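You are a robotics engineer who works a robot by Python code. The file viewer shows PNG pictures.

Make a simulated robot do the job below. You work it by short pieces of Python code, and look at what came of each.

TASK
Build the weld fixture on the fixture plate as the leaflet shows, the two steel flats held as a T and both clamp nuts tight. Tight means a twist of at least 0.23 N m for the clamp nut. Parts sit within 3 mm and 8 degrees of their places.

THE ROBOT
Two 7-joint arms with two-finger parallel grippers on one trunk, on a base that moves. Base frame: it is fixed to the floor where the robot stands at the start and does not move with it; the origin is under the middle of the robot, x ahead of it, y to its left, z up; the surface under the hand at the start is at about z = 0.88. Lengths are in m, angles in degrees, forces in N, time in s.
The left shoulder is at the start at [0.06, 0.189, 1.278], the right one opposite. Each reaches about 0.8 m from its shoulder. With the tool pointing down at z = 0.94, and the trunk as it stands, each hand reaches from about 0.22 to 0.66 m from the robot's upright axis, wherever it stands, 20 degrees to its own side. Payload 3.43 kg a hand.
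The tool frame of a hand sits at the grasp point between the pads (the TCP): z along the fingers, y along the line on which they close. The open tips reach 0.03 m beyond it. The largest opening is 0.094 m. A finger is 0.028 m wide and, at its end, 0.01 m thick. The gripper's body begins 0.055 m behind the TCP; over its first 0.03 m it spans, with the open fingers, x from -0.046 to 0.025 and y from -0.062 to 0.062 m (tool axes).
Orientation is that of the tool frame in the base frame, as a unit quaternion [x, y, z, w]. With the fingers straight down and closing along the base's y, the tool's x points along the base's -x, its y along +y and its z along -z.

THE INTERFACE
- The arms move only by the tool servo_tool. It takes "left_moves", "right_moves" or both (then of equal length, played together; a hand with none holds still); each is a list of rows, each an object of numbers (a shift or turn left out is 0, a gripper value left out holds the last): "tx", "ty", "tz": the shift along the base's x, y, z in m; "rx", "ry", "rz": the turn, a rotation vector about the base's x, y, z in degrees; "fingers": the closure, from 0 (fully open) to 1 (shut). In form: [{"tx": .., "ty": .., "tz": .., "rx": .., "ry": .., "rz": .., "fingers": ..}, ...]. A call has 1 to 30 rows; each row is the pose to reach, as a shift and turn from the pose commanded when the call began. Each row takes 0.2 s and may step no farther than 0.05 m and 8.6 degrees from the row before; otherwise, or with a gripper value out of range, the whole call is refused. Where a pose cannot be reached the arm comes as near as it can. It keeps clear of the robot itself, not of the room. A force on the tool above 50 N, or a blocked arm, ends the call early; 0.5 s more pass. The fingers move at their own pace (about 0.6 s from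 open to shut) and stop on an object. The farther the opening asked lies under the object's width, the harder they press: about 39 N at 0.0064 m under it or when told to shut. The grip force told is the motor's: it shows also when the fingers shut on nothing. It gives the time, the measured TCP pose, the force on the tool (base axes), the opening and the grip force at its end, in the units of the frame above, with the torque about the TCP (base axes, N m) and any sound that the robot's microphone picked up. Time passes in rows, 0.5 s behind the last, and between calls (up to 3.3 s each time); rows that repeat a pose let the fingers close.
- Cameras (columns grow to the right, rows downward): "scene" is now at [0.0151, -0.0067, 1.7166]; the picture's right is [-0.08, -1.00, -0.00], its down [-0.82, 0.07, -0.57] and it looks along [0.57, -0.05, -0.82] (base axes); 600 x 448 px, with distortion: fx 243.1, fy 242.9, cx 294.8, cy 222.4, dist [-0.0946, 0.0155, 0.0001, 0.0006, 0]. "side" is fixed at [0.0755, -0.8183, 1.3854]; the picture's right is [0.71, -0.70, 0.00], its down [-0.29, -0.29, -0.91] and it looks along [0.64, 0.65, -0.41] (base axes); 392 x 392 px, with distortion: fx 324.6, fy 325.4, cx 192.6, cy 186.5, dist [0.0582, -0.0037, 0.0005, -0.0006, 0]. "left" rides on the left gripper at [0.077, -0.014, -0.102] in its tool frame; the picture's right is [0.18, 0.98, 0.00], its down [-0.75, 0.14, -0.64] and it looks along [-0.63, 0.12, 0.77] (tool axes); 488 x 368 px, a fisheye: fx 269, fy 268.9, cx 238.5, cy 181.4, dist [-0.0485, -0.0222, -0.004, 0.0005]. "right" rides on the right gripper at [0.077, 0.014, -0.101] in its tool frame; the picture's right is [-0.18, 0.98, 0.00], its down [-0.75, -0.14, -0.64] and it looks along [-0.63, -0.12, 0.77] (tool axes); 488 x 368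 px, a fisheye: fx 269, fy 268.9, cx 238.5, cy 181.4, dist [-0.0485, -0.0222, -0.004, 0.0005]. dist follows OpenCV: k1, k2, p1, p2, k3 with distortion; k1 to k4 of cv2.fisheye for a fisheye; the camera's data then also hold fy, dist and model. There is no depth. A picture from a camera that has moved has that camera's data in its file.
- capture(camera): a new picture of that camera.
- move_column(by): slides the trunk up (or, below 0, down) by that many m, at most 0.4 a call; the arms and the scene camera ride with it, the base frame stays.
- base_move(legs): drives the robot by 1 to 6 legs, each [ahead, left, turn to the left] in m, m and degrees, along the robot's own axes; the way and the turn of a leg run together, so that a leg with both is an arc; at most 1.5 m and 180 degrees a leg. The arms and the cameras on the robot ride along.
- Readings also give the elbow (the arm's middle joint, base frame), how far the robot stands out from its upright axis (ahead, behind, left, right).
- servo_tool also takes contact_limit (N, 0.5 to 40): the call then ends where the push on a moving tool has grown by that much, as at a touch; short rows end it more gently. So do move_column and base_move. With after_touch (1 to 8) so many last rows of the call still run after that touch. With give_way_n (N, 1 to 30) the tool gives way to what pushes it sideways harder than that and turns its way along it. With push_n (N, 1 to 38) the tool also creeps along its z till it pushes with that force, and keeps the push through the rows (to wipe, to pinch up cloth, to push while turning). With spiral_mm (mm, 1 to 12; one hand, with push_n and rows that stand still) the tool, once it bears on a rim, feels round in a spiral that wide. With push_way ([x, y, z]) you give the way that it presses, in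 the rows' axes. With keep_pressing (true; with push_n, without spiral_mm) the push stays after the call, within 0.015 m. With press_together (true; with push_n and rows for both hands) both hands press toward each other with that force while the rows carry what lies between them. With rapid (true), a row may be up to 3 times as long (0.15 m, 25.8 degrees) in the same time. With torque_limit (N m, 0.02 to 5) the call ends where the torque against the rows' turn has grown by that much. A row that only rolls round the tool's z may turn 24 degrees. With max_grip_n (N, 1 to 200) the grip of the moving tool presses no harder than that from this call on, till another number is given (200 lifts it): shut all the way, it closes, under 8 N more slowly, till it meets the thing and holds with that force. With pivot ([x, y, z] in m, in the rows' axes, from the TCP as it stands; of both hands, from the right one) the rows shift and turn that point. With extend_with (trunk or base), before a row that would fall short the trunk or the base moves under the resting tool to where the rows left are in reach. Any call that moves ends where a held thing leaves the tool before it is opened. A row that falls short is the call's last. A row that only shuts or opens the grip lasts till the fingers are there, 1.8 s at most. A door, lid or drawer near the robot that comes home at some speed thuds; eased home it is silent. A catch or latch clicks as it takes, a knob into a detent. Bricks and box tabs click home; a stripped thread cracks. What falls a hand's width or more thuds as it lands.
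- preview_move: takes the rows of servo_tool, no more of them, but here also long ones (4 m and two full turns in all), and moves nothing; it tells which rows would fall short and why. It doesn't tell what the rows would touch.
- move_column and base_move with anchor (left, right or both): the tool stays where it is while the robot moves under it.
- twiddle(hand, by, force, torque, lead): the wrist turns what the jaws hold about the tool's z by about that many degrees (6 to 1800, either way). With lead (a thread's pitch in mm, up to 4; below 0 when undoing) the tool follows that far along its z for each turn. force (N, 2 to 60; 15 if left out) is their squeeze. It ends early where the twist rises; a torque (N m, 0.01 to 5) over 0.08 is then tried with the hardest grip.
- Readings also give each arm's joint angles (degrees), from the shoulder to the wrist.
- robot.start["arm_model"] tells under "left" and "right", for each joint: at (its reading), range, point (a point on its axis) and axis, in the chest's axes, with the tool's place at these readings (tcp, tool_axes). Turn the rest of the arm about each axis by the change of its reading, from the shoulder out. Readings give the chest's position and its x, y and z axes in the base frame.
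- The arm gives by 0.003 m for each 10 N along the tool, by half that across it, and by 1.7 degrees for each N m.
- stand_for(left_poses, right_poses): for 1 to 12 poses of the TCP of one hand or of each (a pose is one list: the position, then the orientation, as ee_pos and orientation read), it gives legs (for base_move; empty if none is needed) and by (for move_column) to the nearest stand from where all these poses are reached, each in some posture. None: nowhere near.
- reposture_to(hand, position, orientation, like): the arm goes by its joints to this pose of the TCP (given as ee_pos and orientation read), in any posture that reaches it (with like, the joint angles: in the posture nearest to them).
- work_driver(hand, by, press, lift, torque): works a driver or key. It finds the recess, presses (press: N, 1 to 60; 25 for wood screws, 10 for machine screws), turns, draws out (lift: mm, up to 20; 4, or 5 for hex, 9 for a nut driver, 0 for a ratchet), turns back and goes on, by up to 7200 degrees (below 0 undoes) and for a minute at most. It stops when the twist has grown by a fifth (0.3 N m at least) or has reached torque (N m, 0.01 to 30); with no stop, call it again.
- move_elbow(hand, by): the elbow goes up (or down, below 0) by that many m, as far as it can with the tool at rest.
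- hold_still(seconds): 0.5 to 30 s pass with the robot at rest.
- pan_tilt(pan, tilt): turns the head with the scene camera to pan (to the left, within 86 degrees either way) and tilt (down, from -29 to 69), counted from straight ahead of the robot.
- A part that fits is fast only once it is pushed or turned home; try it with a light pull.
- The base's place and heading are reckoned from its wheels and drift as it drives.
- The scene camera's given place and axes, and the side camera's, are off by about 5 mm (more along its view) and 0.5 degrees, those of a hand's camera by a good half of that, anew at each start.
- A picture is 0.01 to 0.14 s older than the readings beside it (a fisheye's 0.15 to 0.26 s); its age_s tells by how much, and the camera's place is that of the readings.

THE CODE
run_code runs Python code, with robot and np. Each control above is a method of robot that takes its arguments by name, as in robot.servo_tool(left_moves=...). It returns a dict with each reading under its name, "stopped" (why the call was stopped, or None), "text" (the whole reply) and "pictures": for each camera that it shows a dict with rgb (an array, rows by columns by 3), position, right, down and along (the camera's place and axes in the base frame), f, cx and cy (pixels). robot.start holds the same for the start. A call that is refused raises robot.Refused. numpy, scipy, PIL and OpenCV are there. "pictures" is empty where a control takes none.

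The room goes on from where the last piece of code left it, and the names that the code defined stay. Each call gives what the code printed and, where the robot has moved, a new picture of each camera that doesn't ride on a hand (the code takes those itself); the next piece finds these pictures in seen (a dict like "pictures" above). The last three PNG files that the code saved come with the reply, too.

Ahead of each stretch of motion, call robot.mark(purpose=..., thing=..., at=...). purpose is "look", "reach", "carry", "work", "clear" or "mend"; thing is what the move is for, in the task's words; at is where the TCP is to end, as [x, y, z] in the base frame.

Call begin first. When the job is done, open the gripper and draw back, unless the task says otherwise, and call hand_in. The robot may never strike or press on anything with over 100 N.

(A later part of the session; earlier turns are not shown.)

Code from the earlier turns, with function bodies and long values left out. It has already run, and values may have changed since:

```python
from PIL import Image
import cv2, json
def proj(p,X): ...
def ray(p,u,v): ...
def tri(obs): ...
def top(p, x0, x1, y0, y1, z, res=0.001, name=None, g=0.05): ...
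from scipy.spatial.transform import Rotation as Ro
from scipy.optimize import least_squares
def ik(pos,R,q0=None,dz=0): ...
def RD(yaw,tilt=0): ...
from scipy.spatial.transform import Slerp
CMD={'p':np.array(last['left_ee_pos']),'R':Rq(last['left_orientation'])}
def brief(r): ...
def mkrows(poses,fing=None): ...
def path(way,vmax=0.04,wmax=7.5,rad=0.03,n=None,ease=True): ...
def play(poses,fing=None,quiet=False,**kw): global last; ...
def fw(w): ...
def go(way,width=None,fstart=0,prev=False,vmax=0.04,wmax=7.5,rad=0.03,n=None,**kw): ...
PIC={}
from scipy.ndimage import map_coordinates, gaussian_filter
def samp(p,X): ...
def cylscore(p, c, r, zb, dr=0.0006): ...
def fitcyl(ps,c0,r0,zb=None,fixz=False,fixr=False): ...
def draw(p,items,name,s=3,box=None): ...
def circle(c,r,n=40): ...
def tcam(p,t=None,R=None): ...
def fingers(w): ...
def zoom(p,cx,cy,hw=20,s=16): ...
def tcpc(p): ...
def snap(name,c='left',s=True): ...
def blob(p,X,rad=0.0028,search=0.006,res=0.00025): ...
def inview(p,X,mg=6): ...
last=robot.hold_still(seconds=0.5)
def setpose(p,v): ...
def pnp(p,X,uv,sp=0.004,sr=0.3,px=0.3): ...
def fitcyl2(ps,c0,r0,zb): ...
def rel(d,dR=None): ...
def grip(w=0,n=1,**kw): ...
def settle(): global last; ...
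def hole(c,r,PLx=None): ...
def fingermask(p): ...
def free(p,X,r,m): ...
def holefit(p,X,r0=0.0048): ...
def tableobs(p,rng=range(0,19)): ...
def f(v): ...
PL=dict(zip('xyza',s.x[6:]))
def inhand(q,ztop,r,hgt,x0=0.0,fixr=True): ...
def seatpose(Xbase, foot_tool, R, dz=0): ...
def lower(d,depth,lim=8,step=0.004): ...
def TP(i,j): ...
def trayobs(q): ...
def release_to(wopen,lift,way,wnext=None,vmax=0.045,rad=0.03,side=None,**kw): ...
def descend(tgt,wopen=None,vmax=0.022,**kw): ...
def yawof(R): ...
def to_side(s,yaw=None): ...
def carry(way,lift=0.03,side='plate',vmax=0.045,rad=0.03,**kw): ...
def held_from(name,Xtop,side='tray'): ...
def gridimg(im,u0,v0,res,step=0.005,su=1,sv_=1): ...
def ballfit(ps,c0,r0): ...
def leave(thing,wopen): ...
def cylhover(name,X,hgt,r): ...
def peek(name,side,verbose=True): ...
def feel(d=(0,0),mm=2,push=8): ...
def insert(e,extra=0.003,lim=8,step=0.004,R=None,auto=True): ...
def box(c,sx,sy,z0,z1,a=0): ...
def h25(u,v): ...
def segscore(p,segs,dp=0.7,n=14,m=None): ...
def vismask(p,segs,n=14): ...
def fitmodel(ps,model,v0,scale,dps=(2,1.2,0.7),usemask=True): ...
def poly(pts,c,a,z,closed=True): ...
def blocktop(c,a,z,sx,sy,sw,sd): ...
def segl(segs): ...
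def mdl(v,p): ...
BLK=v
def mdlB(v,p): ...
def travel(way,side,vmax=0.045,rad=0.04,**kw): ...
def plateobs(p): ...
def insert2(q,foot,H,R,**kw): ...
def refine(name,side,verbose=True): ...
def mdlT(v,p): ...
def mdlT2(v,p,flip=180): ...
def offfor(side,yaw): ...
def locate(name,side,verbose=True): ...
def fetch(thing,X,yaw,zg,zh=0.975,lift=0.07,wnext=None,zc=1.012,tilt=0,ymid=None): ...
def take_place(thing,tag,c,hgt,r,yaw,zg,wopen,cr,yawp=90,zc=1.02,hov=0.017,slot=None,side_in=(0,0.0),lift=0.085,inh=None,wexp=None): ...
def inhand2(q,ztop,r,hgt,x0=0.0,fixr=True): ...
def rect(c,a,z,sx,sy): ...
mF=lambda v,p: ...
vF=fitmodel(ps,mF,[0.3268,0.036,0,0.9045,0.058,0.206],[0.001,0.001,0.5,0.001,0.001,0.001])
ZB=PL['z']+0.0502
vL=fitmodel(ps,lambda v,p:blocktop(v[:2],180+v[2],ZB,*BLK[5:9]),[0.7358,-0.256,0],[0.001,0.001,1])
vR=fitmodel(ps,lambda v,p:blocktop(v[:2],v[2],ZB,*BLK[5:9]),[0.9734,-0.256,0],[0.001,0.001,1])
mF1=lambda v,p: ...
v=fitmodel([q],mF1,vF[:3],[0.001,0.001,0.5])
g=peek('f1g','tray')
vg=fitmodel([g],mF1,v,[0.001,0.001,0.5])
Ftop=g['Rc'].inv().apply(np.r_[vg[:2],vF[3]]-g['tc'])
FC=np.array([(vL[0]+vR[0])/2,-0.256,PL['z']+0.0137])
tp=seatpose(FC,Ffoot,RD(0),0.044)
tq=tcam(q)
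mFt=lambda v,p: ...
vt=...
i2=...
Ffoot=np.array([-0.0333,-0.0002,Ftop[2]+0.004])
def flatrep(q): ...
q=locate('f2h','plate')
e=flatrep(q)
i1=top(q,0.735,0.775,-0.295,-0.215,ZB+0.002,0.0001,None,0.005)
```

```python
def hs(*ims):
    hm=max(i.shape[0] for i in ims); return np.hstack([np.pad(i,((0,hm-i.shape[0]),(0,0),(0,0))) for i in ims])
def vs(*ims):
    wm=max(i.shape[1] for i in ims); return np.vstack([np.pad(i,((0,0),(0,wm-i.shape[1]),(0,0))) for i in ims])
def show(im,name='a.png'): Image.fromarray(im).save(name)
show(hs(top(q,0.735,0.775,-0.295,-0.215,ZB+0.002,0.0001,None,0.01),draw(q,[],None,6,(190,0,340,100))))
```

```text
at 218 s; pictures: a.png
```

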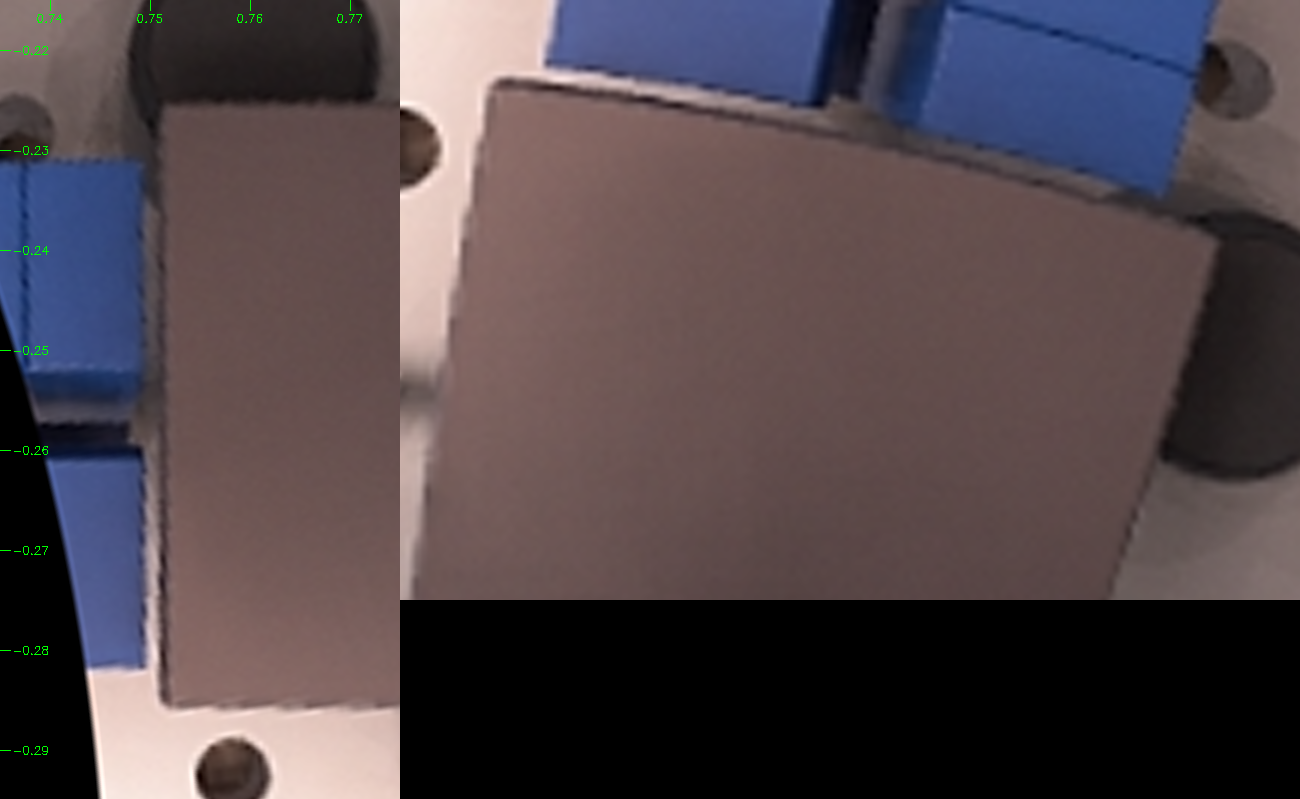

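```python
insert(e*[0,1,1]+[0.0002,0,0],extra=0.0025,lim=3.0,step=0.0035,auto=False)
brief(last)
q=peek('f3h','plate'); e=flatrep(q)
show(draw(q,[],None,2.5,(0,0,488,260)))
```

```text
insert: sank 38.7 of 39.6 F [0.0, 0.0, -4.2] M [-0.03, 0.17, 0.01] stopped True []
t 221.4 pos [0.8202, -0.2553, 0.9379] yaw 0.3 z [-0.004 -0.    -1.   ] F [0.0, 0.0, -4.2] M [-0.03, 0.17, 0.01] w 0.0576 g 38.9 stop stopped in row 13 (left hand): the force on the tool changed by as much as was asked; the commanded pose now lies on the row's line, as far along as the tool got
  >> left joints allow a turn about the tool's z of: [130.0, -210.0]
  >> stopped in row 13 (left hand): the force on the tool changed by as much as was asked; the commanded pose now lies on the row's line, as far along as the tool got
f3h n 3 3 d [-0.9 -2.8 -0.6] [-0.12 -0.03 -0.15] res 0.35 TCP [ 0.8213 -0.2558  0.9343] map-read [ 1.1 -0.5 -3.6] z [-0.004 -0.004 -1.   ]
flat centre err [ 0.  -0.1 -0. ] yaw -0.04 ends z [np.float64(0.9088), np.float64(0.908)]
at 221 s; pictures: scene, side, a.png
```

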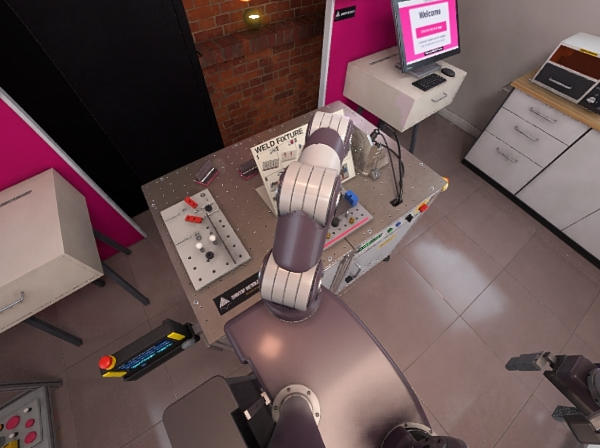

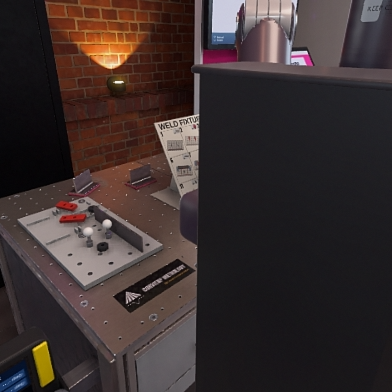

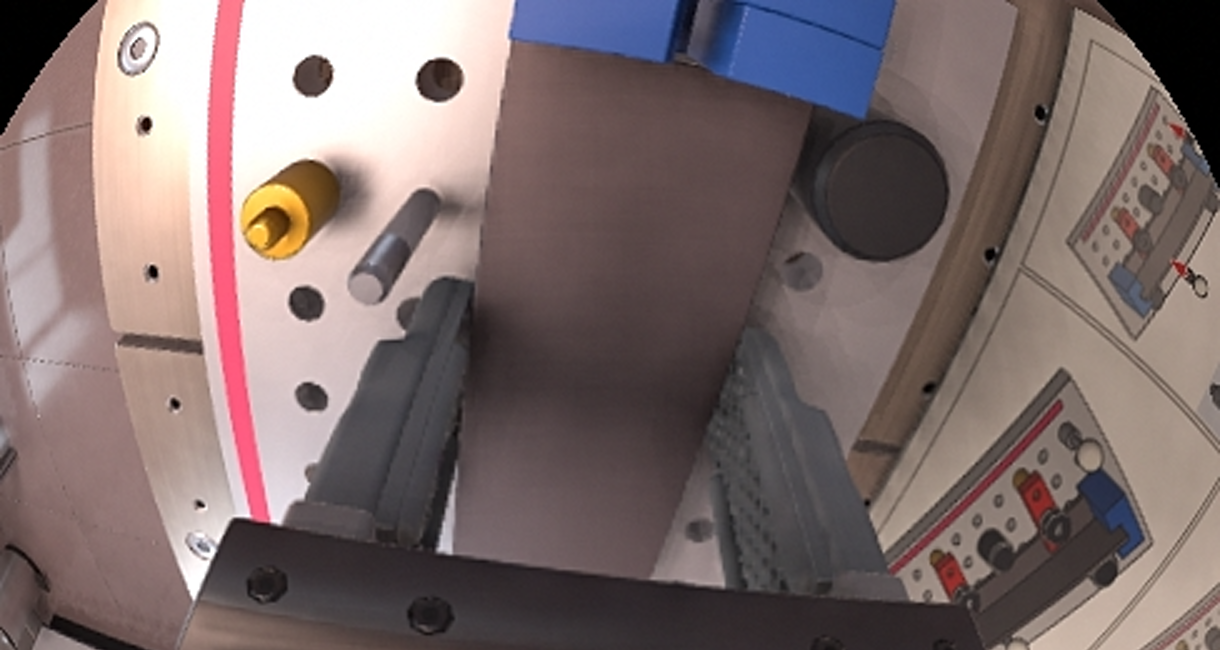

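```python
def strapR(v): return Ro.from_euler('ZYX',v[3:6],degrees=True)   # x: from heel hole toward the nose; origin: middle hole on the top face
def strapsegs(v,dims,p=None,holes=True,sides=False):
    Lh,Ln,Wd,rh=dims[:4]; R=strapR(v); T=lambda x,y,z=0: np.array(v[:3])+R.apply([x,y,z])
    c=[(-Lh,-Wd/2),(0,-Wd/2),(Ln,-Wd/2),(Ln,Wd/2),(0,Wd/2),(-Lh,Wd/2)]
    S=[(T(*c[i]),T(*c[(i+1)%6])) for i in range(6)]
    if holes:
        for x0 in(0,-0.03):
            an=np.linspace(0,2*np.pi,7)
            S+=[(T(x0+rh*1.05*np.cos(an[i]),rh*1.05*np.sin(an[i])),T(x0+rh*1.05*np.cos(an[i+1]),rh*1.05*np.sin(an[i+1]))) for i in range(6)]
    return S
def redmask(p):
    f=p['rgb'].astype(np.float32); return np.clip((f[...,0]-1.15*np.maximum(f[...,1],f[...,2]))/(f[...,0]+20)*1.9,0,1)
ks=['b2r','b2gr','f1r','f1gr','t5r','b1r','b1lr','t4r','t3r','k2r']
ims=[]
for k in ks:
    p=PIC[k]; uv=proj(p,np.array([0.405,0.07,0.905])); 
    ims.append(top(p,0.355,0.465,-0.015,0.175,0.907,0.00036,None,0.02))
show(vs(hs(*ims[:5]),hs(*ims[5:])))
```

```text
at 221 s; pictures: a.png
```

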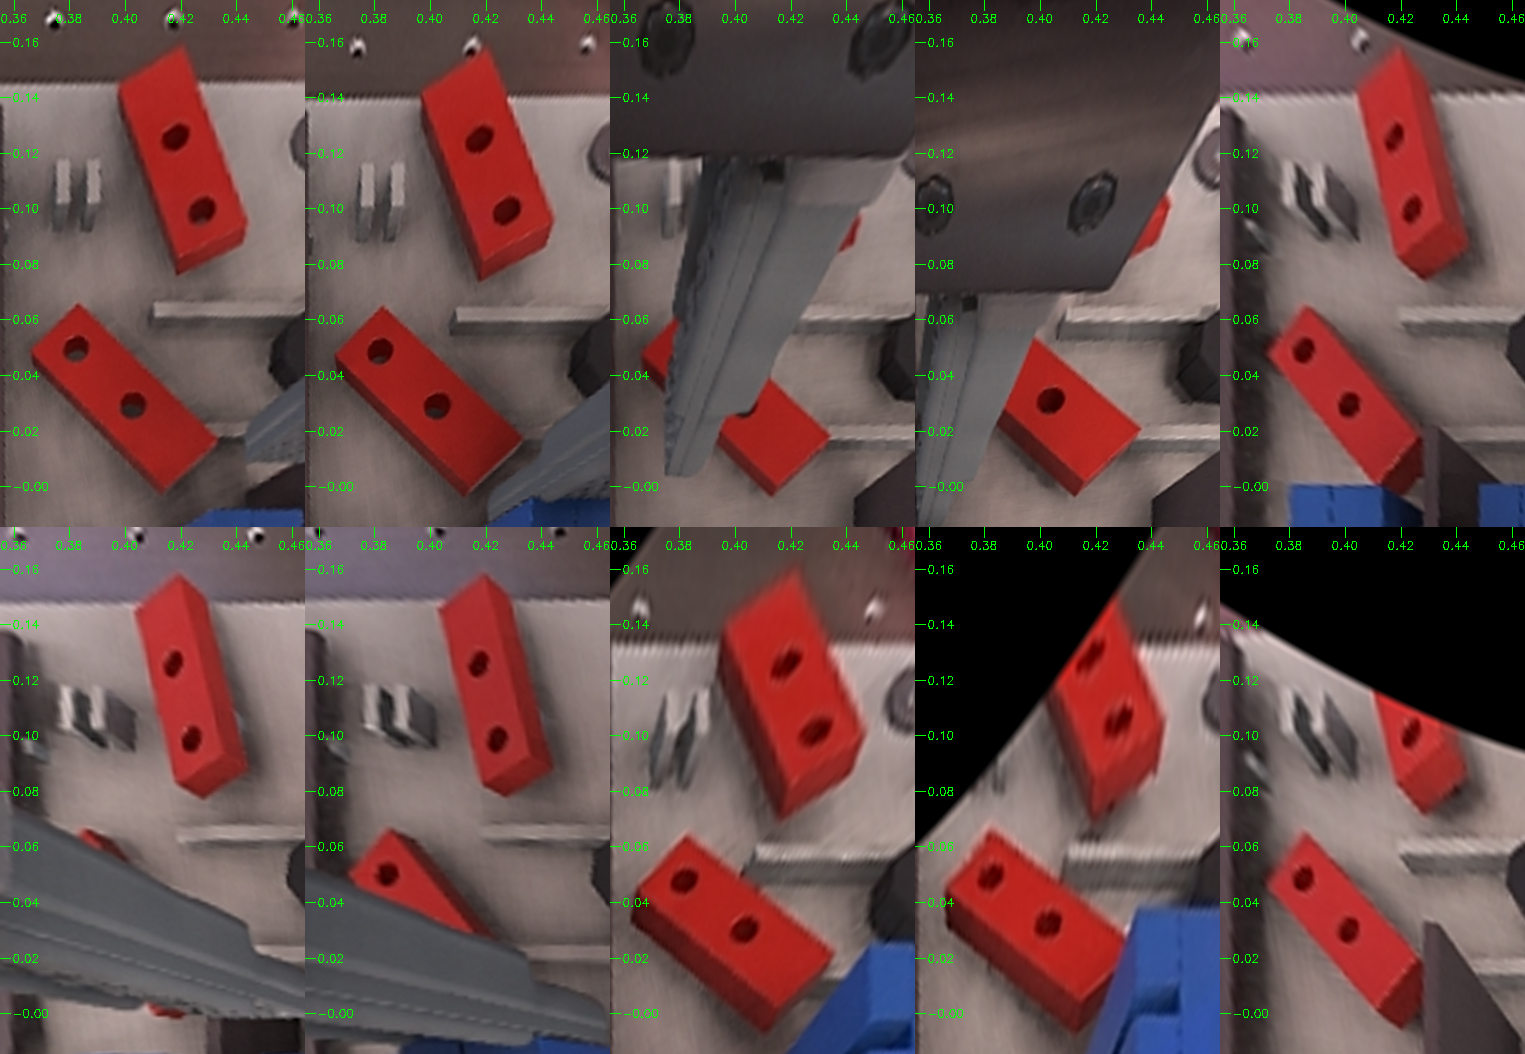

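```python
def strapbox(v,dims,p,holes=True):
    Lh,Ln,Wd,rh,th=dims; R=strapR(v); o=np.array(v[:3]); T=lambda x,y,z=0: o+R.apply([x,y,z])
    cp=R.inv().apply(p['position']-o)
    vis={'t':True,'b':False,'x-':cp[0]<-Lh,'x+':cp[0]>Ln,'y-':cp[1]<-Wd/2,'y+':cp[1]>Wd/2}
    xs={'x-':-Lh,'x+':Ln}; ys={'y-':-Wd/2,'y+':Wd/2}; S=[]
    for f,y in ys.items():
        z=-th if vis[f] else 0
        S+=[(T(-Lh,y,z),T(0,y,z)),(T(0,y,z),T(Ln,y,z))]
    for f,x in xs.items():
        z=-th if vis[f] else 0
        S+=[(T(x,-Wd/2,z),T(x,Wd/2,z))]
    if holes:
        for x0 in(0,-0.03):
            an=np.linspace(0,2*np.pi,5)
            S+=[(T(x0+rh*1.12*np.cos(an[i]),rh*1.12*np.sin(an[i])),T(x0+rh*1.12*np.cos(an[i+1]),rh*1.12*np.sin(an[i+1]))) for i in range(4)]
    return S
def sil_pts(v,dims,p):
    Lh,Ln,Wd,rh,th=dims; R=strapR(v); o=np.array(v[:3])
    g=np.array([[x,y,z] for x in np.linspace(-Lh,Ln,5) for y in(-Wd/2,Wd/2) for z in(0,-th)])
    return proj(p,o+R.apply(g))
def red_contour(p,v,dims):
    """subpixel outline of the red blob near the model"""
    s=4; m=cv2.resize(redmask(p),None,fx=s,fy=s,interpolation=cv2.INTER_CUBIC)
    hull=cv2.convexHull(np.int32((sil_pts(v,dims,p)+0.5)*s)); roi=np.zeros(m.shape,np.uint8); cv2.fillConvexPoly(roi,hull,1); roi=cv2.dilate(roi,np.ones((41,41)))
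    lv=np.percentile(m[roi>0],80)*0.55
    cs,_=cv2.findContours(np.uint8((m>lv)&(roi>0)),cv2.RETR_EXTERNAL,cv2.CHAIN_APPROX_NONE)
    c=max(cs,key=cv2.contourArea)[:,0,:].astype(float); c=(c+0.5)/s-0.5
    return c[::max(1,len(c)//80)]
def hull_dist(pts,q):
    hl=cv2.convexHull(np.float32(pts))[:,0,:].astype(float); idx=[np.argmin(np.linalg.norm(pts-h_,axis=1)) for h_ in hl]; hl=pts[idx]
    d=np.roll(hl,-1,0)-hl; n=np.stack([d[:,1],-d[:,0]],1); n/=np.linalg.norm(n,axis=1,keepdims=True)+1e-12
    n*=np.sign(np.sum(n*(hl-hl.mean(0)),1))[:,None]
    return np.max((q[:,None,:]-hl[None])*n[None],axis=1).sum(-1) if False else np.max(np.einsum('ijk,jk->ij',q[:,None,:]-hl[None],n),axis=1)
def darkspot(p,X):
    uv=proj(p,X); r=np.linalg.norm(proj(p,X+[0.0045,0,0])-uv)+np.linalg.norm(proj(p,X+[0,0.0045,0])-uv); r=r*0.5*1.7
    R_=p['rgb'][...,0].astype(float)-0.6*p['rgb'][...,1]
    for it in range(4):
        yy,xx=np.mgrid[int(uv[1]-r-1):int(uv[1]+r+2),int(uv[0]-r-1):int(uv[0]+r+2)]; m=np.hypot(xx-uv[0],yy-uv[1])<r
        val=R_[yy,xx]; hi=np.percentile(val[m],75); lo=np.percentile(val[m],8); w=np.clip((hi-val)/(hi-lo)*1.6-0.35,0,1)*m
        uv=np.array([(w*xx).sum(),(w*yy).sum()])/w.sum()
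    return uv
def fitstrap(ps,v0,dims0,fixdims=False,prior=None,pr=True):
    v0=np.array(v0,float); dims0=np.array(dims0,float); x=np.r_[v0,dims0]
    for it in range(2):
        C=[red_contour(p,x[:6],x[6:]) for p in ps]
        Hs=[[darkspot(p,x[:3]+strapR(x).apply([x0,0,0])) for x0 in(0,-0.03)] for p in ps]
        def f(x):
            d=dims0 if fixdims else x[6:]
            out=[hull_dist(sil_pts(x[:6],d,p),c)/0.4 for p,c in zip(ps,C)]
            out+=[np.ravel([proj(p,x[:3]+strapR(x).apply([x0,0,0]))-u for x0,u in zip((0,-0.03),hh)])/0.12 for p,hh in zip(ps,Hs)]
            out+=[(x[6:]-dims0)/0.01]
            if prior is not None: out+=[(x[:6]-v0)/np.array(prior)]
            return np.concatenate(out)
        s=least_squares(f,x,loss='soft_l1',x_scale=[1e-3]*3+[1]*3+[1e-3]*5); x=s.x
    if pr: print('strap',x[:3].round(4),x[3:6].round(1),(x[6:]*1000).round(1),'res',np.median(np.abs(s.fun)).round(2))
    return x
d0=[0.042,0.029,0.025,0.0045,0.008]
S1=fitstrap([PIC[k] for k in('b2r','b2gr','t4r')],[0.4024,0.0286,0.907,-48,-6,10],d0)
S2=fitstrap([PIC[k] for k in('b2r','b2gr','b1r','b1lr','t5r')],[0.4176,0.1256,0.907,107,4,-20],d0)
def strapdraw(x):
    Lh,Ln,Wd,rh,th=x[6:]; R=strapR(x); L=[]
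    for l in box([(Ln-Lh)/2,0],Ln+Lh,Wd,-th,0)+[circle([0,0,0],rh),circle([-0.03,0,0],rh)]: L.append(x[:3]+R.apply(l))
    return L
L=strapdraw(S1)+strapdraw(S2)
show(hs(draw(PIC['b2r'],L,None,6,(290,50,440,165)),draw(PIC['t5r'],L,None,6,(0,115,115,200))))
for S in(S1,S2): print([ (S[:3]+strapR(S).apply([x,y,-S[10]])).round(4) for x in(-S[6],S[7]) for y in(-S[8]/2,S[8]/2)])
```

```text
strap [0.4024 0.028  0.9084] [-48.7  -6.8   9.6] [42.5 28.8 23.8  4.5  8.6] res 0.74
strap [0.418  0.125  0.9077] [106.2   4.6 -16.1] [41.2 30.6 23.2  4.5 10. ] res 0.39
[array([0.3676, 0.0519, 0.893 ]), array([0.3849, 0.0678, 0.8969]), array([ 0.4143, -0.0012,  0.9015]), array([0.4316, 0.0146, 0.9054])]
[array([0.443 , 0.0889, 0.9046]), array([0.4217, 0.0822, 0.8982]), array([0.4231, 0.1577, 0.8988]), array([0.4018, 0.151 , 0.8924])]
at 221 s; pictures: a.png
```

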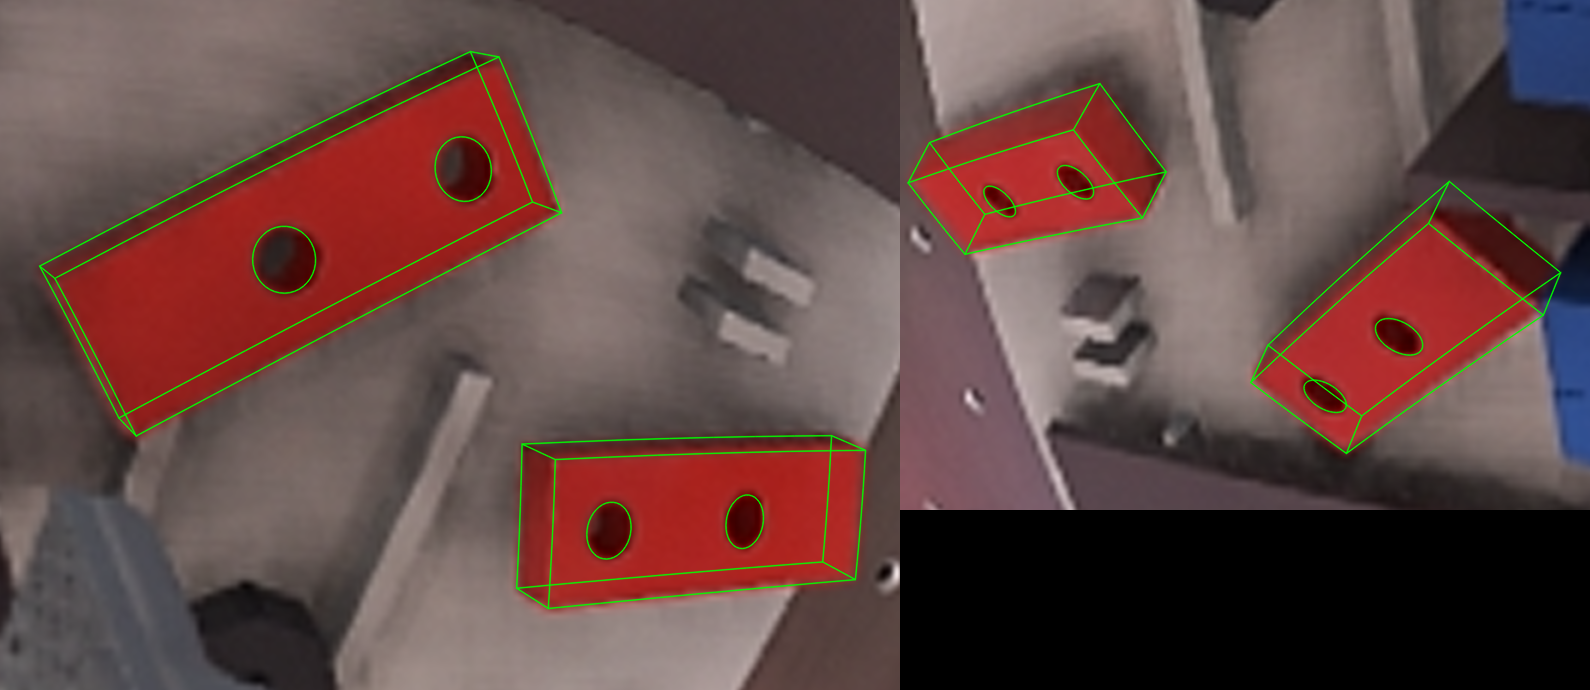

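```python
dS=[0.0418,0.0298,0.0238,0.0045,0.0098]
S1=fitstrap([PIC[k] for k in('b2r','b2gr','t4r')],S1[:6],dS,fixdims=True)
S2=fitstrap([PIC[k] for k in('b2r','b2gr','b1r','b1lr','t5r')],S2[:6],dS,fixdims=True)
FLIP=Ro.from_quat([0,1,0,0])
def strapgrasp(S,xg,alpha,depth=0.0085):
    R=strapR(S)*Ro.from_euler('y',-alpha,degrees=True)*FLIP
    tip=S[:3]+strapR(S).apply([xg,0,-depth]); return tip-R.apply([0,0,0.03]),R
def fingerpts(pos,R,w):
    L=[]
    for s in(-1,1):
        for x in np.linspace(-0.014,0.014,8):
            for t in(0,0.005,0.010):
                for z in np.linspace(0.03,0.0,7): L.append([x,s*(w/2+t),z])
    return pos+R.apply(L)
ro=np.array([0.0025,0.0018,-0.0033])
for nm,(pos,R) in [('s1',strapgrasp(S1,-0.015,-6.8)),('s1b',strapgrasp(S1,-0.015,-10)),('s2',strapgrasp(S2,-0.022,18,0.006)),('s2b',strapgrasp(S2,-0.022,22,0.006)),('w2',(np.array([0.4787,0.139,0.925]),RD(94,17))),('w2b',(np.array([0.4787,0.139,0.925]),RD(94,15))),('n2',(np.array([0.4717,0.051,0.926]),RD(90,0)))]:
    for dz in(0,-0.1):
        print(nm,dz,pos.round(4),'minz %.4f'%fingerpts(pos,R,0.033)[:,2].min(),ik(pos-ro,R,[100,70,10,50,0,40,yawof(R)-100],dz),ik(pos-ro+[0,0,0.05],R,[100,70,10,50,0,40,yawof(R)-100],dz)[1:])
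for n,o in [('ribB end',[(PIC['b2r'],290+478/6-.4,50+375/6-.4),(PIC['t5r'],(1222-900)/6-.4,115+222/6-.4)]),('H far, near rib',[(PIC['b2r'],290+757/6-.4,50+338/6-.4),(PIC['t5r'],(1090-900)/6-.4,115+325/6-.4)]),('stud top',[(PIC['f3hr'],*h25(366,286)),(PIC['p1r'],*h25(660,97))]),('nipple top',[(PIC['f3hr'],*h25(260,237)),(PIC['f1hr'],*h25(331,185))])]:
    print(n,tri(o))
```

```text
strap [0.4022 0.0289 0.9084] [-48.7  -7.    7.1] [41.8 29.8 23.8  4.5  9.8] res 0.71
strap [0.4178 0.1254 0.9076] [106.2   4.4 -17.3] [41.8 29.8 23.8  4.5  9.8] res 0.48
s1 0 [0.391  0.0376 0.928 ] minz 0.8949 (array([ 106.1,   77.1,    9.2,   45.8,    9.2,   45.2, -160.6]), np.float64(0.0), np.float64(0.0)) (np.float64(0.0), np.float64(0.0))
s1 -0.1 [0.391  0.0376 0.928 ] minz 0.8949 (array([ 106.1,   62.3,    9.6,   55.2,    8.5,   50.3, -159.6]), np.float64(0.0), np.float64(0.0)) (np.float64(0.0), np.float64(0.0))
s1b 0 [0.3921 0.0363 0.9279] minz 0.8942 (array([ 105.4,   73.4,   12.2,   49.9,    8.1,   38.9, -159.5]), np.float64(0.0), np.float64(0.0)) (np.float64(0.0), np.float64(0.0))
s1b -0.1 [0.3921 0.0363 0.9279] minz 0.8942 (array([ 105.4,   59. ,   11.8,   59.1,    7.2,   44.5, -158.4]), np.float64(0.0), np.float64(0.0)) (np.float64(0.0), np.float64(0.0))
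s2 0 [0.4196 0.0952 0.9314] minz 0.8926 (array([105.2,  81.2,   9.8,  37.5,  26.1,  39.8, -14.5]), np.float64(0.0), np.float64(0.0)) (np.float64(0.0), np.float64(0.0))
s2 -0.1 [0.4196 0.0952 0.9314] minz 0.8926 (array([105.2,  65. ,  11.1,  48.8,  24.3,  43.1, -12.1]), np.float64(0.0), np.float64(0.0)) (np.float64(0.0), np.float64(0.0))
s2b 0 [0.4204 0.0933 0.9309] minz 0.8917 (array([105. ,  74.7,  18.3,  39.6,  30.7,  32.3, -19.1]), np.float64(0.0), np.float64(0.0)) (np.float64(0.0), np.float64(0.0))
s2b -0.1 [0.4204 0.0933 0.9309] minz 0.8917 (array([105. ,  59.7,  16.9,  52.1,  27.8,  35.7, -15.7]), np.float64(0.0), np.float64(0.0)) (np.float64(0.0), np.float64(0.0))
w2 0 [0.4787 0.139  0.925 ] minz 0.8922 (array([ 9.370e+01,  1.052e+02, -1.240e+01,  1.960e+01,  1.000e-01,
        5.000e+01, -2.000e-01]), np.float64(1.9), np.float64(0.5)) (np.float64(0.0), np.float64(0.0))
w2 -0.1 [0.4787 0.139  0.925 ] minz 0.8922 (array([93.8, 77.8,  1. , 36.7,  0.1, 47.3, -0.2]), np.float64(0.0), np.float64(0.0)) (np.float64(0.0), np.float64(0.0))
w2b 0 [0.4787 0.139  0.925 ] minz 0.8924 (array([ 9.37e+01,  1.05e+02, -1.24e+01,  1.96e+01,  1.00e-01,  5.13e+01,
       -2.00e-01]), np.float64(5.3), np.float64(1.3)) (np.float64(0.0), np.float64(0.0))
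w2b -0.1 [0.4787 0.139  0.925 ] minz 0.8924 (array([93.8, 82.1, -2.3, 32.1,  0.1, 53. , -0.2]), np.float64(0.0), np.float64(0.0)) (np.float64(0.3), np.float64(0.1))
n2 0 [0.4717 0.051  0.926 ] minz 0.8960 (array([95.1, 81.3,  5.7, 41.8,  0.1, 51. , -5.5]), np.float64(0.0), np.float64(0.0)) (np.float64(0.0), np.float64(0.0))
n2 -0.1 [0.4717 0.051  0.926 ] minz 0.8960 (array([95.1, 67.3,  3.4, 54.2,  0. , 55. , -5.5]), np.float64(0.0), np.float64(0.0)) (np.float64(2.7), np.float64(1.5))
ribB end (array([0.41314199, 0.06943925, 0.89898609]), [array([0.3, 0.2]), array([ 0.3, -0. ])])
H far, near rib (array([0.38857542, 0.11128896, 0.90466632]), [array([-0.7, -0.6]), array([-0.6,  0.2])])
stud top (array([ 0.7949669 , -0.30127083,  0.9380873 ]), [array([-0.2, -0.2]), array([-0.2,  0.2])])
nipple top (array([ 0.79451438, -0.3303931 ,  0.9215959 ]), [array([-0.2, -0.3]), array([0.2, 0.3])])
at 221 s; pictures: none, as the robot has not moved
```

```python
leave("base steel flat",0.066)
pos,R=strapgrasp(S1,-0.015,-7.5)
robot.mark(purpose="reach",thing="red strap clamp",at=[float(x) for x in pos])
def fetch2(pos,R,back=0.045,lift=0.06,wnext=None,zc=1.008,ym=-0.17,prev=False,xm=0.60):
    to_side('tray',yawof(R)); hv=pos-R.apply([0,0,back])
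    Rm=Slerp([0,1],Ro.concatenate([CMD['R'],R]))([0.55])[0]
    way=[rel([0,0,lift]),([xm,ym,zc],Rm),(np.r_[hv[:2],max(zc-0.015,hv[2]+0.015)],R),(hv,R)]
    poses=path(way,0.045,7.5,0.04); fing=None
    if prev: print(len(poses),robot.preview_move(left_moves=mkrows(poses[:30]))['text']); return
    if wnext is not None: fing=[None if i<4 else fw(wnext) for i in range(len(poses))]
    while len(poses)>30:
        play(poses[:30],fing and fing[:30]); poses=poses[30:]; fing=fing and fing[30:]
    play(poses,fing); settle()
fetch2(pos,R,wnext=0.036)
q=locate('s1','tray'); print(last['left_joint angles'])
draw(q,strapdraw(S1),'a.png',2.5,(0,0,488,260));
```

```text
t 226.1 pos [0.3819, 0.0311, 0.9767] yaw -47.6 z [ 0.086  0.08  -0.993] F [0.1, 0.5, 0.3] M [0.02, -0.04, 0.02] w 0.0354 g 0.1 stop None
  >> left joints allow a turn about the tool's z of: [10.0, -330.0]
s1 n 0 9 d [ 1.4  2.6 -0.3] [ 0.05 -0.12 -0.02] res 0.10 TCP [0.3861 0.0334 0.9738] map-read [ 3.9  1.8 -2.6] z [ 0.088  0.08  -0.993]
[106.6, 65.3, 19.0, 45.3, 8.2, 47.6, -160.1]
at 227 s; pictures: scene, side, a.png
```

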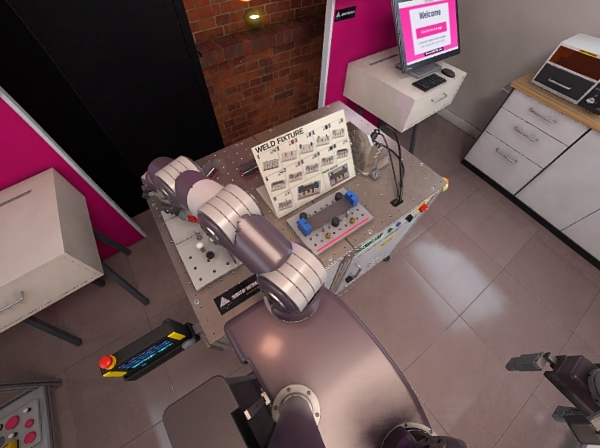

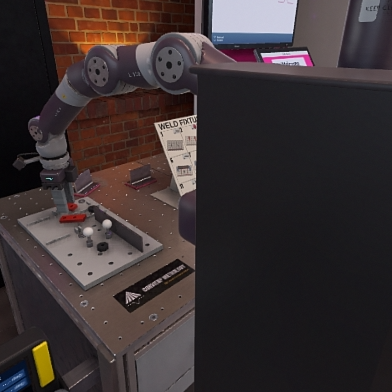

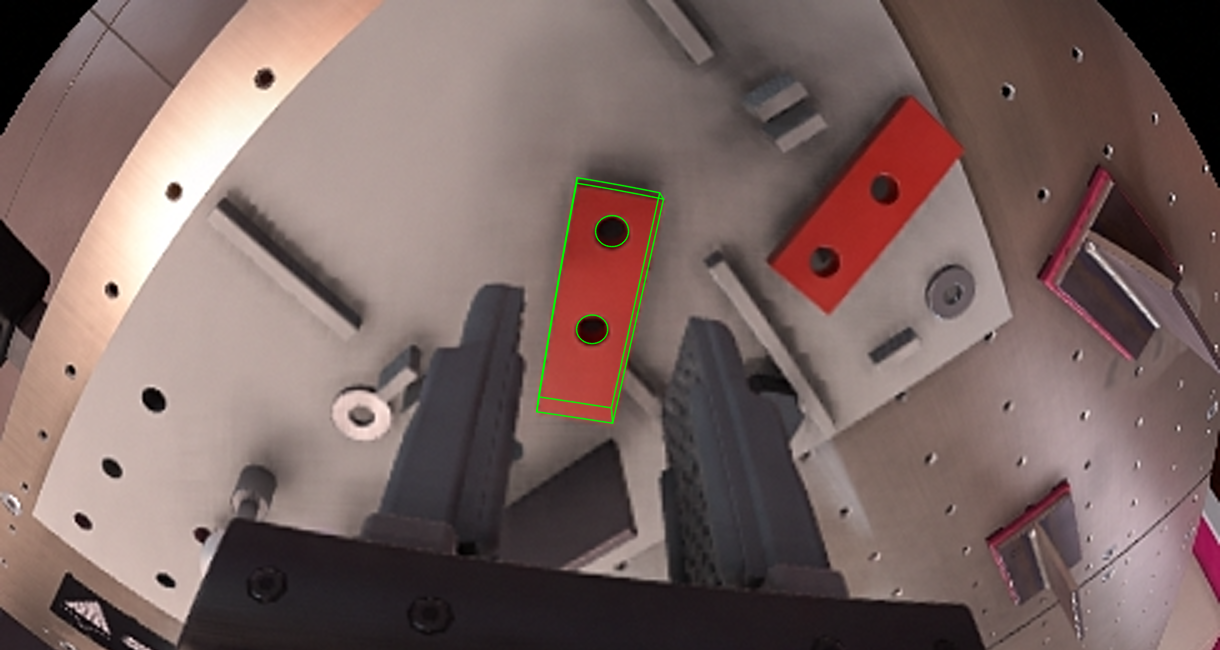

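```python
S1=fitstrap([PIC[k] for k in('b2r','b2gr','t4r','s1r')],S1[:6],dS,fixdims=True)
S2=fitstrap([PIC[k] for k in('b2r','b2gr','b1r','b1lr','t5r','s1r')],S2[:6],dS,fixdims=True)
pos,R=strapgrasp(S1,-0.015,-7.5,0.008); print(pos.round(4),fingerpts(pos,R,0.034)[:,2].min())
def approach(pos,R,wopen=None,vmax=0.02,**kw):
    d=np.linalg.norm(CMD['p']-pos); return go([(pos-R.apply([0,0,d*0.6]),R),(pos,R)],width=wopen,vmax=vmax,rad=0.01,**kw)
approach(pos,R,0.035); settle()
g0=peek('s1a','tray')
Sa=fitstrap([g0],S1[:6],dS,fixdims=True,prior=[0.002,0.002,0.0005,1,1,1])
def strap_in_tool(q,S): 
    return np.r_[q['Rc'].inv().apply(S[:3]-q['tc']),(q['Rc'].inv()*strapR(S)).as_euler('ZYX',degrees=True),S[6:]]
print('in tool',strap_in_tool(g0,Sa)[:6].round(4))
draw(g0,strapdraw(Sa),'a.png',4,(150,40,350,220));
```

```text
strap [0.4024 0.0287 0.9084] [-48.5  -6.6   7.6] [41.8 29.8 23.8  4.5  9.8] res 0.81
strap [0.4179 0.1253 0.9077] [106.2   4.4 -17.8] [41.8 29.8 23.8  4.5  9.8] res 0.54
[0.3913 0.0369 0.9285] 0.8950351259770589
t 227.8 pos [0.389, 0.0351, 0.9323] yaw -47.7 z [ 0.082  0.101 -0.991] F [-0.2, 0.7, 0.7] M [0.01, 0.04, 0.01] w 0.0354 g 0.1 stop None
  >> left joints allow a turn about the tool's z of: [10.0, -330.0]
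s1a n 0 5 d [ 0.3  1.  -0.3] [ 0.1  -0.09 -0.07] res 0.04 TCP [0.3931 0.0365 0.9283] map-read [ 4.3  1.4 -4. ] z [ 0.084  0.102 -0.991]
strap [0.4028 0.0282 0.9079] [-48.4  -7.   10. ] [41.8 29.8 23.8  4.5  9.8] res 0.42
in tool [-1.310000e-02 -1.000000e-03  2.030000e-02  1.794655e+02  8.112100e+00
 -1.775997e+02]
at 228 s; pictures: scene, side, a.png
```

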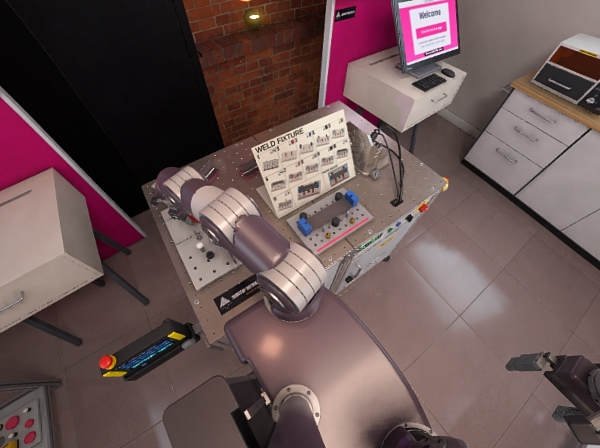

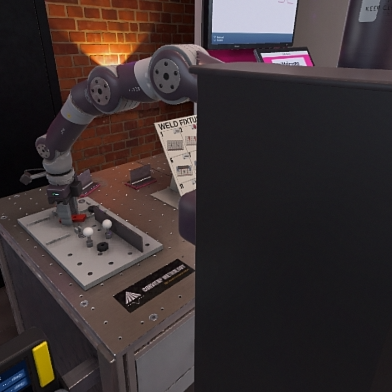

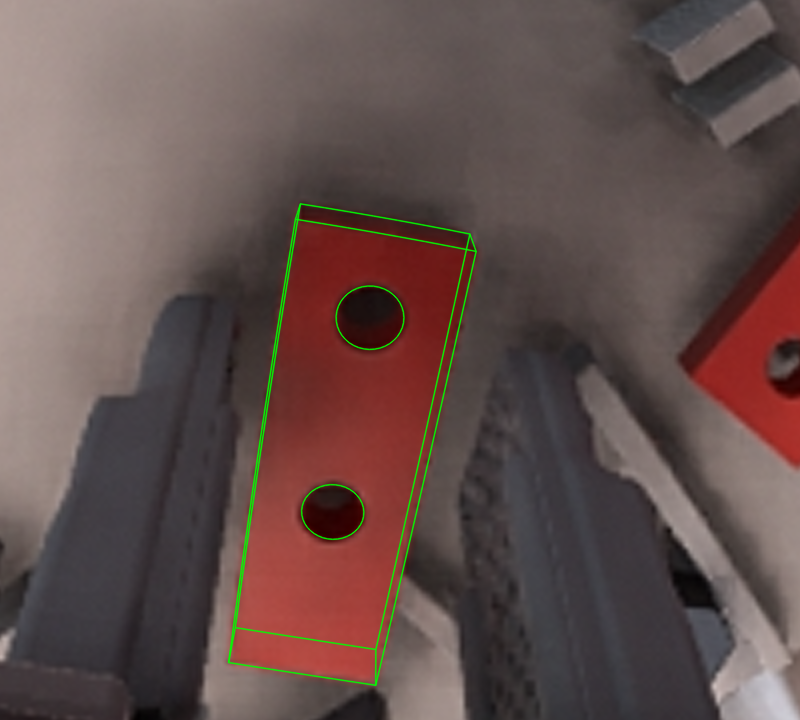

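```python
np.set_printoptions(suppress=True)
grip(0)
robot.mark(purpose="carry",thing="red strap clamp",at=[0.795,-0.315,0.945])
play([rel([0,0,z]) for z in (0.005,0.016,0.032,0.042)])
p=snap('s1l',s=False)
St0=strap_in_tool(g0,Sa)
def strap_inhand(p,St0,sig=(0.002,0.0007,0.001,1.0,2.0,3.0)):
    c=tcam(p); x0=np.array(St0[:6],float); x0[1]=0; x0[3]=180*np.sign(x0[3]); x0[5]=180*np.sign(x0[5]); x=x0.copy()
    Lh,Ln,Wd,rh,th=dS
    def ringpts(x,x0_,r,n=24):
        an=np.linspace(0,2*np.pi,n,endpoint=False); return x[:3]+strapR(x).apply(np.stack([x0_+r*np.cos(an),r*np.sin(an),0*an],1))
    Rr=(c['rgb'][...,0].astype(np.float32)-0.5*c['rgb'][...,1])
    sm=lambda X:(lambda uv:map_coordinates(Rr,[uv[...,1],uv[...,0]],order=1))(proj(c,X))
    for it in range(3):
        E=[]
        for x0_ in(0,-0.03):
            rs=np.arange(0.002,0.0075,0.0001); g=np.array([sm(ringpts(x,x0_,r)) for r in rs]).T
            gr=gaussian_filter(g,(0,3),order=(0,1),mode='nearest'); k=np.argmax(gr,1)
            E.append(np.array([proj(c,ringpts(x,x0_,rs[kk])[i]) for i,kk in enumerate(k)]))
        # end edges of the top face
        EE=[]
        for xe,zz,sg in((Ln,0,1),(-Lh,-th,-1)):
            ys=np.linspace(-0.007,0.007,7); ds=np.arange(-0.004,0.004,0.0001)
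            X=x[:3]+strapR(x).apply(np.array([[xe+sg*d,y,zz] for y in ys for d in ds])).reshape(7,-1,3)
            uv=proj(c,X); g=map_coordinates(redmask(c),[uv[...,1],uv[...,0]],order=1)
            k=np.argmin(gaussian_filter(g,(0,3),order=(0,1),mode='nearest'),1); EE.append(uv[np.arange(7),k])
        def toplane(x,uv,zz=0):
            R=strapR(x); out=[]
            for u in uv:
                t,d=ray(c,*u); t=R.inv().apply(t-x[:3]); d=R.inv().apply(d); out.append(t+d*(zz-t[2])/d[2])
            return np.array(out)
        def f(y):
            x=y[:6]; o=[]
            for x0_,e in zip((0,-0.03),E): Q=toplane(x,e); o.append((np.hypot(Q[:,0]-x0_,Q[:,1])-y[6])/0.0002)
            o.append((toplane(x,EE[0])[:,0]-Ln)/0.0006); o.append((toplane(x,EE[1],-th)[:,0]+Lh)/0.0006)
            o.append((x-x0)/np.array(sig)); return np.concatenate(o)
        s=least_squares(f,np.r_[x,0.0045],loss='soft_l1',x_scale=[1e-3]*3+[1]*3+[1e-3]); x=s.x[:6]
    print('in hand',(x[:3]*1000).round(1),x[3:].round(1),'rh %.2f'%(s.x[6]*1000),'res',np.median(np.abs(s.fun)).round(2))
    return np.r_[x,dS]
St=strap_inhand(p,St0)
draw(tcam(p),strapdraw(St),'a.png',5,(170,60,320,220));
```

```text
t 229.0 pos [0.3889, 0.0354, 0.9325] yaw -47.5 z [ 0.081  0.1   -0.992] F [0.0, 1.0, 0.6] M [0.03, -0.07, 0.01] w 0.0231 g 39.7 stop None
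  >> left joints allow a turn about the tool's z of: [10.0, -330.0]
t 230.2 pos [0.39, 0.0355, 0.9724] yaw -47.5 z [ 0.081  0.1   -0.992] F [0.2, 0.5, -2.0] M [-0.02, 0.02, -0.02] w 0.0231 g 39.4 stop None
  >> left joints allow a turn about the tool's z of: [10.0, -330.0]
in hand [-12.5  -0.6  18.4] [ 179.9    7.4 -176.1] rh 4.55 res 0.8
at 230 s; pictures: scene, side, a.png
```

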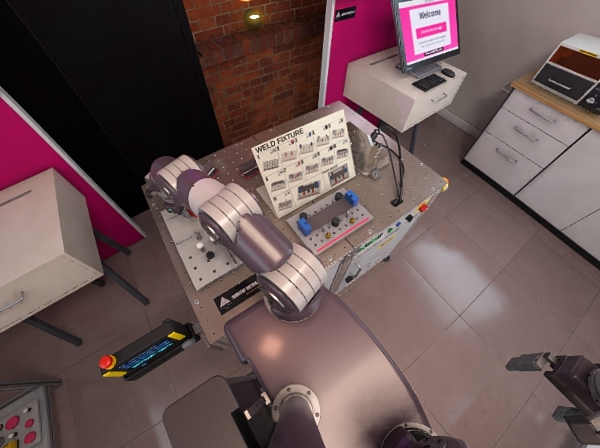

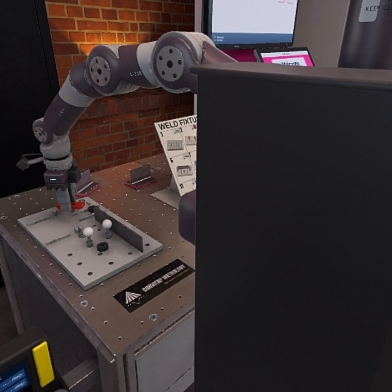

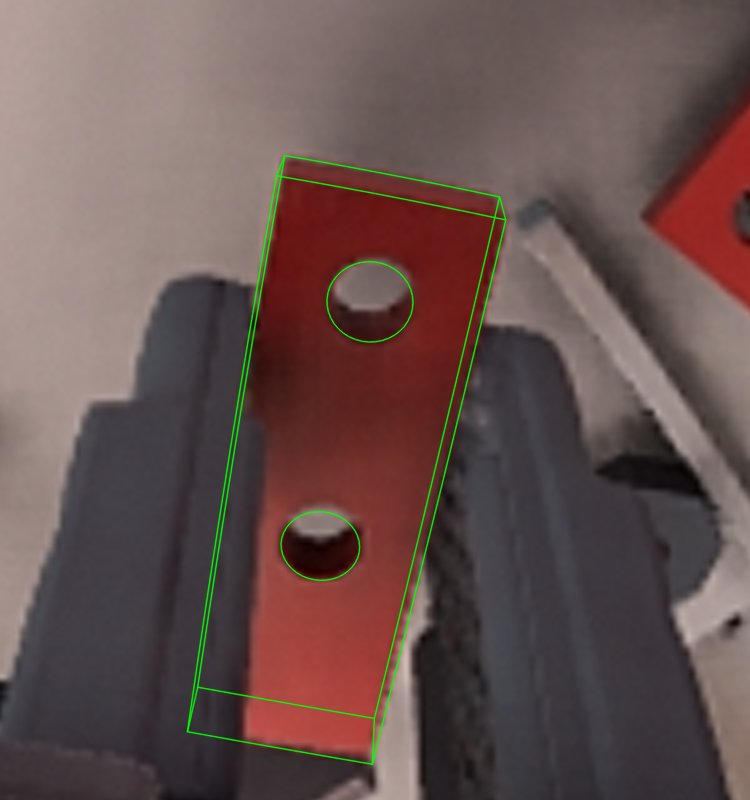

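```python
St=strap_inhand(p,St0,sig=(0.002,0.0007,0.00015,1.0,0.4,1.0))
ZS=0.9385   # stud top
def strap_target(St,col,zbot):
    Rw=Ro.from_euler('z',90,degrees=True); R=Rw*strapR(St).inv()
    foot=St[:3]+strapR(St).apply([0,0,-dS[4]]); H=np.r_[hole(col,2)[:2],zbot]
    return H-R.apply(foot),R,foot
pos,R,foot=strap_target(St,3,ZS+0.006); print(pos.round(4),R.apply([0,0,1]).round(3),yawof(R))
Rs=Slerp([0,1],Ro.concatenate([CMD['R'],R]))
travel([([0.42,-0.02,1.0],Rs([0.12])[0]),([0.60,-0.22,1.01],Rs([0.6])[0]),([pos[0]-0.004,pos[1],0.998],R),(pos,R)],'plate',rad=0.04)
settle(); q=locate('s1h','plate')
St=strap_inhand(q,St0,sig=(0.002,0.0007,0.00015,1.0,0.4,1.0))
def strapworld(q,St): return np.r_[q['tc']+q['Rc'].apply(St[:3]),(q['Rc']*strapR(St)).as_euler('ZYX',degrees=True),dS]
def straprep(q,St,col):
    Sw=strapworld(q,St); b=Sw[:3]+strapR(Sw).apply([0,0,-dS[4]]); e=b-np.r_[hole(col,2)[:2],PL['z']+0.019]
    print('hole-stud',(e*1000).round(1),'ypr',Sw[3:6].round(1)); return e,Sw
e,Sw=straprep(q,St,3)
draw(q,strapdraw(Sw)+[circle(hole(c_,r),0.005) for c_ in range(1,10) for r in (1,2)]+[circle(np.r_[hole(3,2)[:2],ZS],0.004)],'a.png',3.5,(70,10,420,220));
```

```text
in hand [-13.4  -0.4  20.2] [ 180.     8.4 -179.2] rh 4.74 res 0.76
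[ 0.7938 -0.3113  0.9762] [ 0.015 -0.147 -0.989] 89.88324209370398
t 235.6 pos [0.7963, -0.3103, 0.9791] yaw 89.9 z [ 0.015 -0.148 -0.989] F [-0.2, -0.1, -0.2] M [0.02, -0.02, -0.04] w 0.0231 g 39.2 stop None
  >> left joints allow a turn about the tool's z of: [210.0, -140.0]
s1h n 10 21 d [ 0.9 -3.6 -0.9] [ 0.12  0.06 -0.09] res 0.18 TCP [ 0.7963 -0.3099  0.9756] map-read [ 1.7 -0.7 -2.7] z [ 0.013 -0.146 -0.989]
in hand [-13.2  -0.3  20.1] [ 180.3    8.3 -180.1] rh 4.67 res 0.43
hole-stud [ 2.5  1.2 30.3] ypr [89.6  0.1 -0.9]
at 236 s; pictures: scene, side, a.png
```

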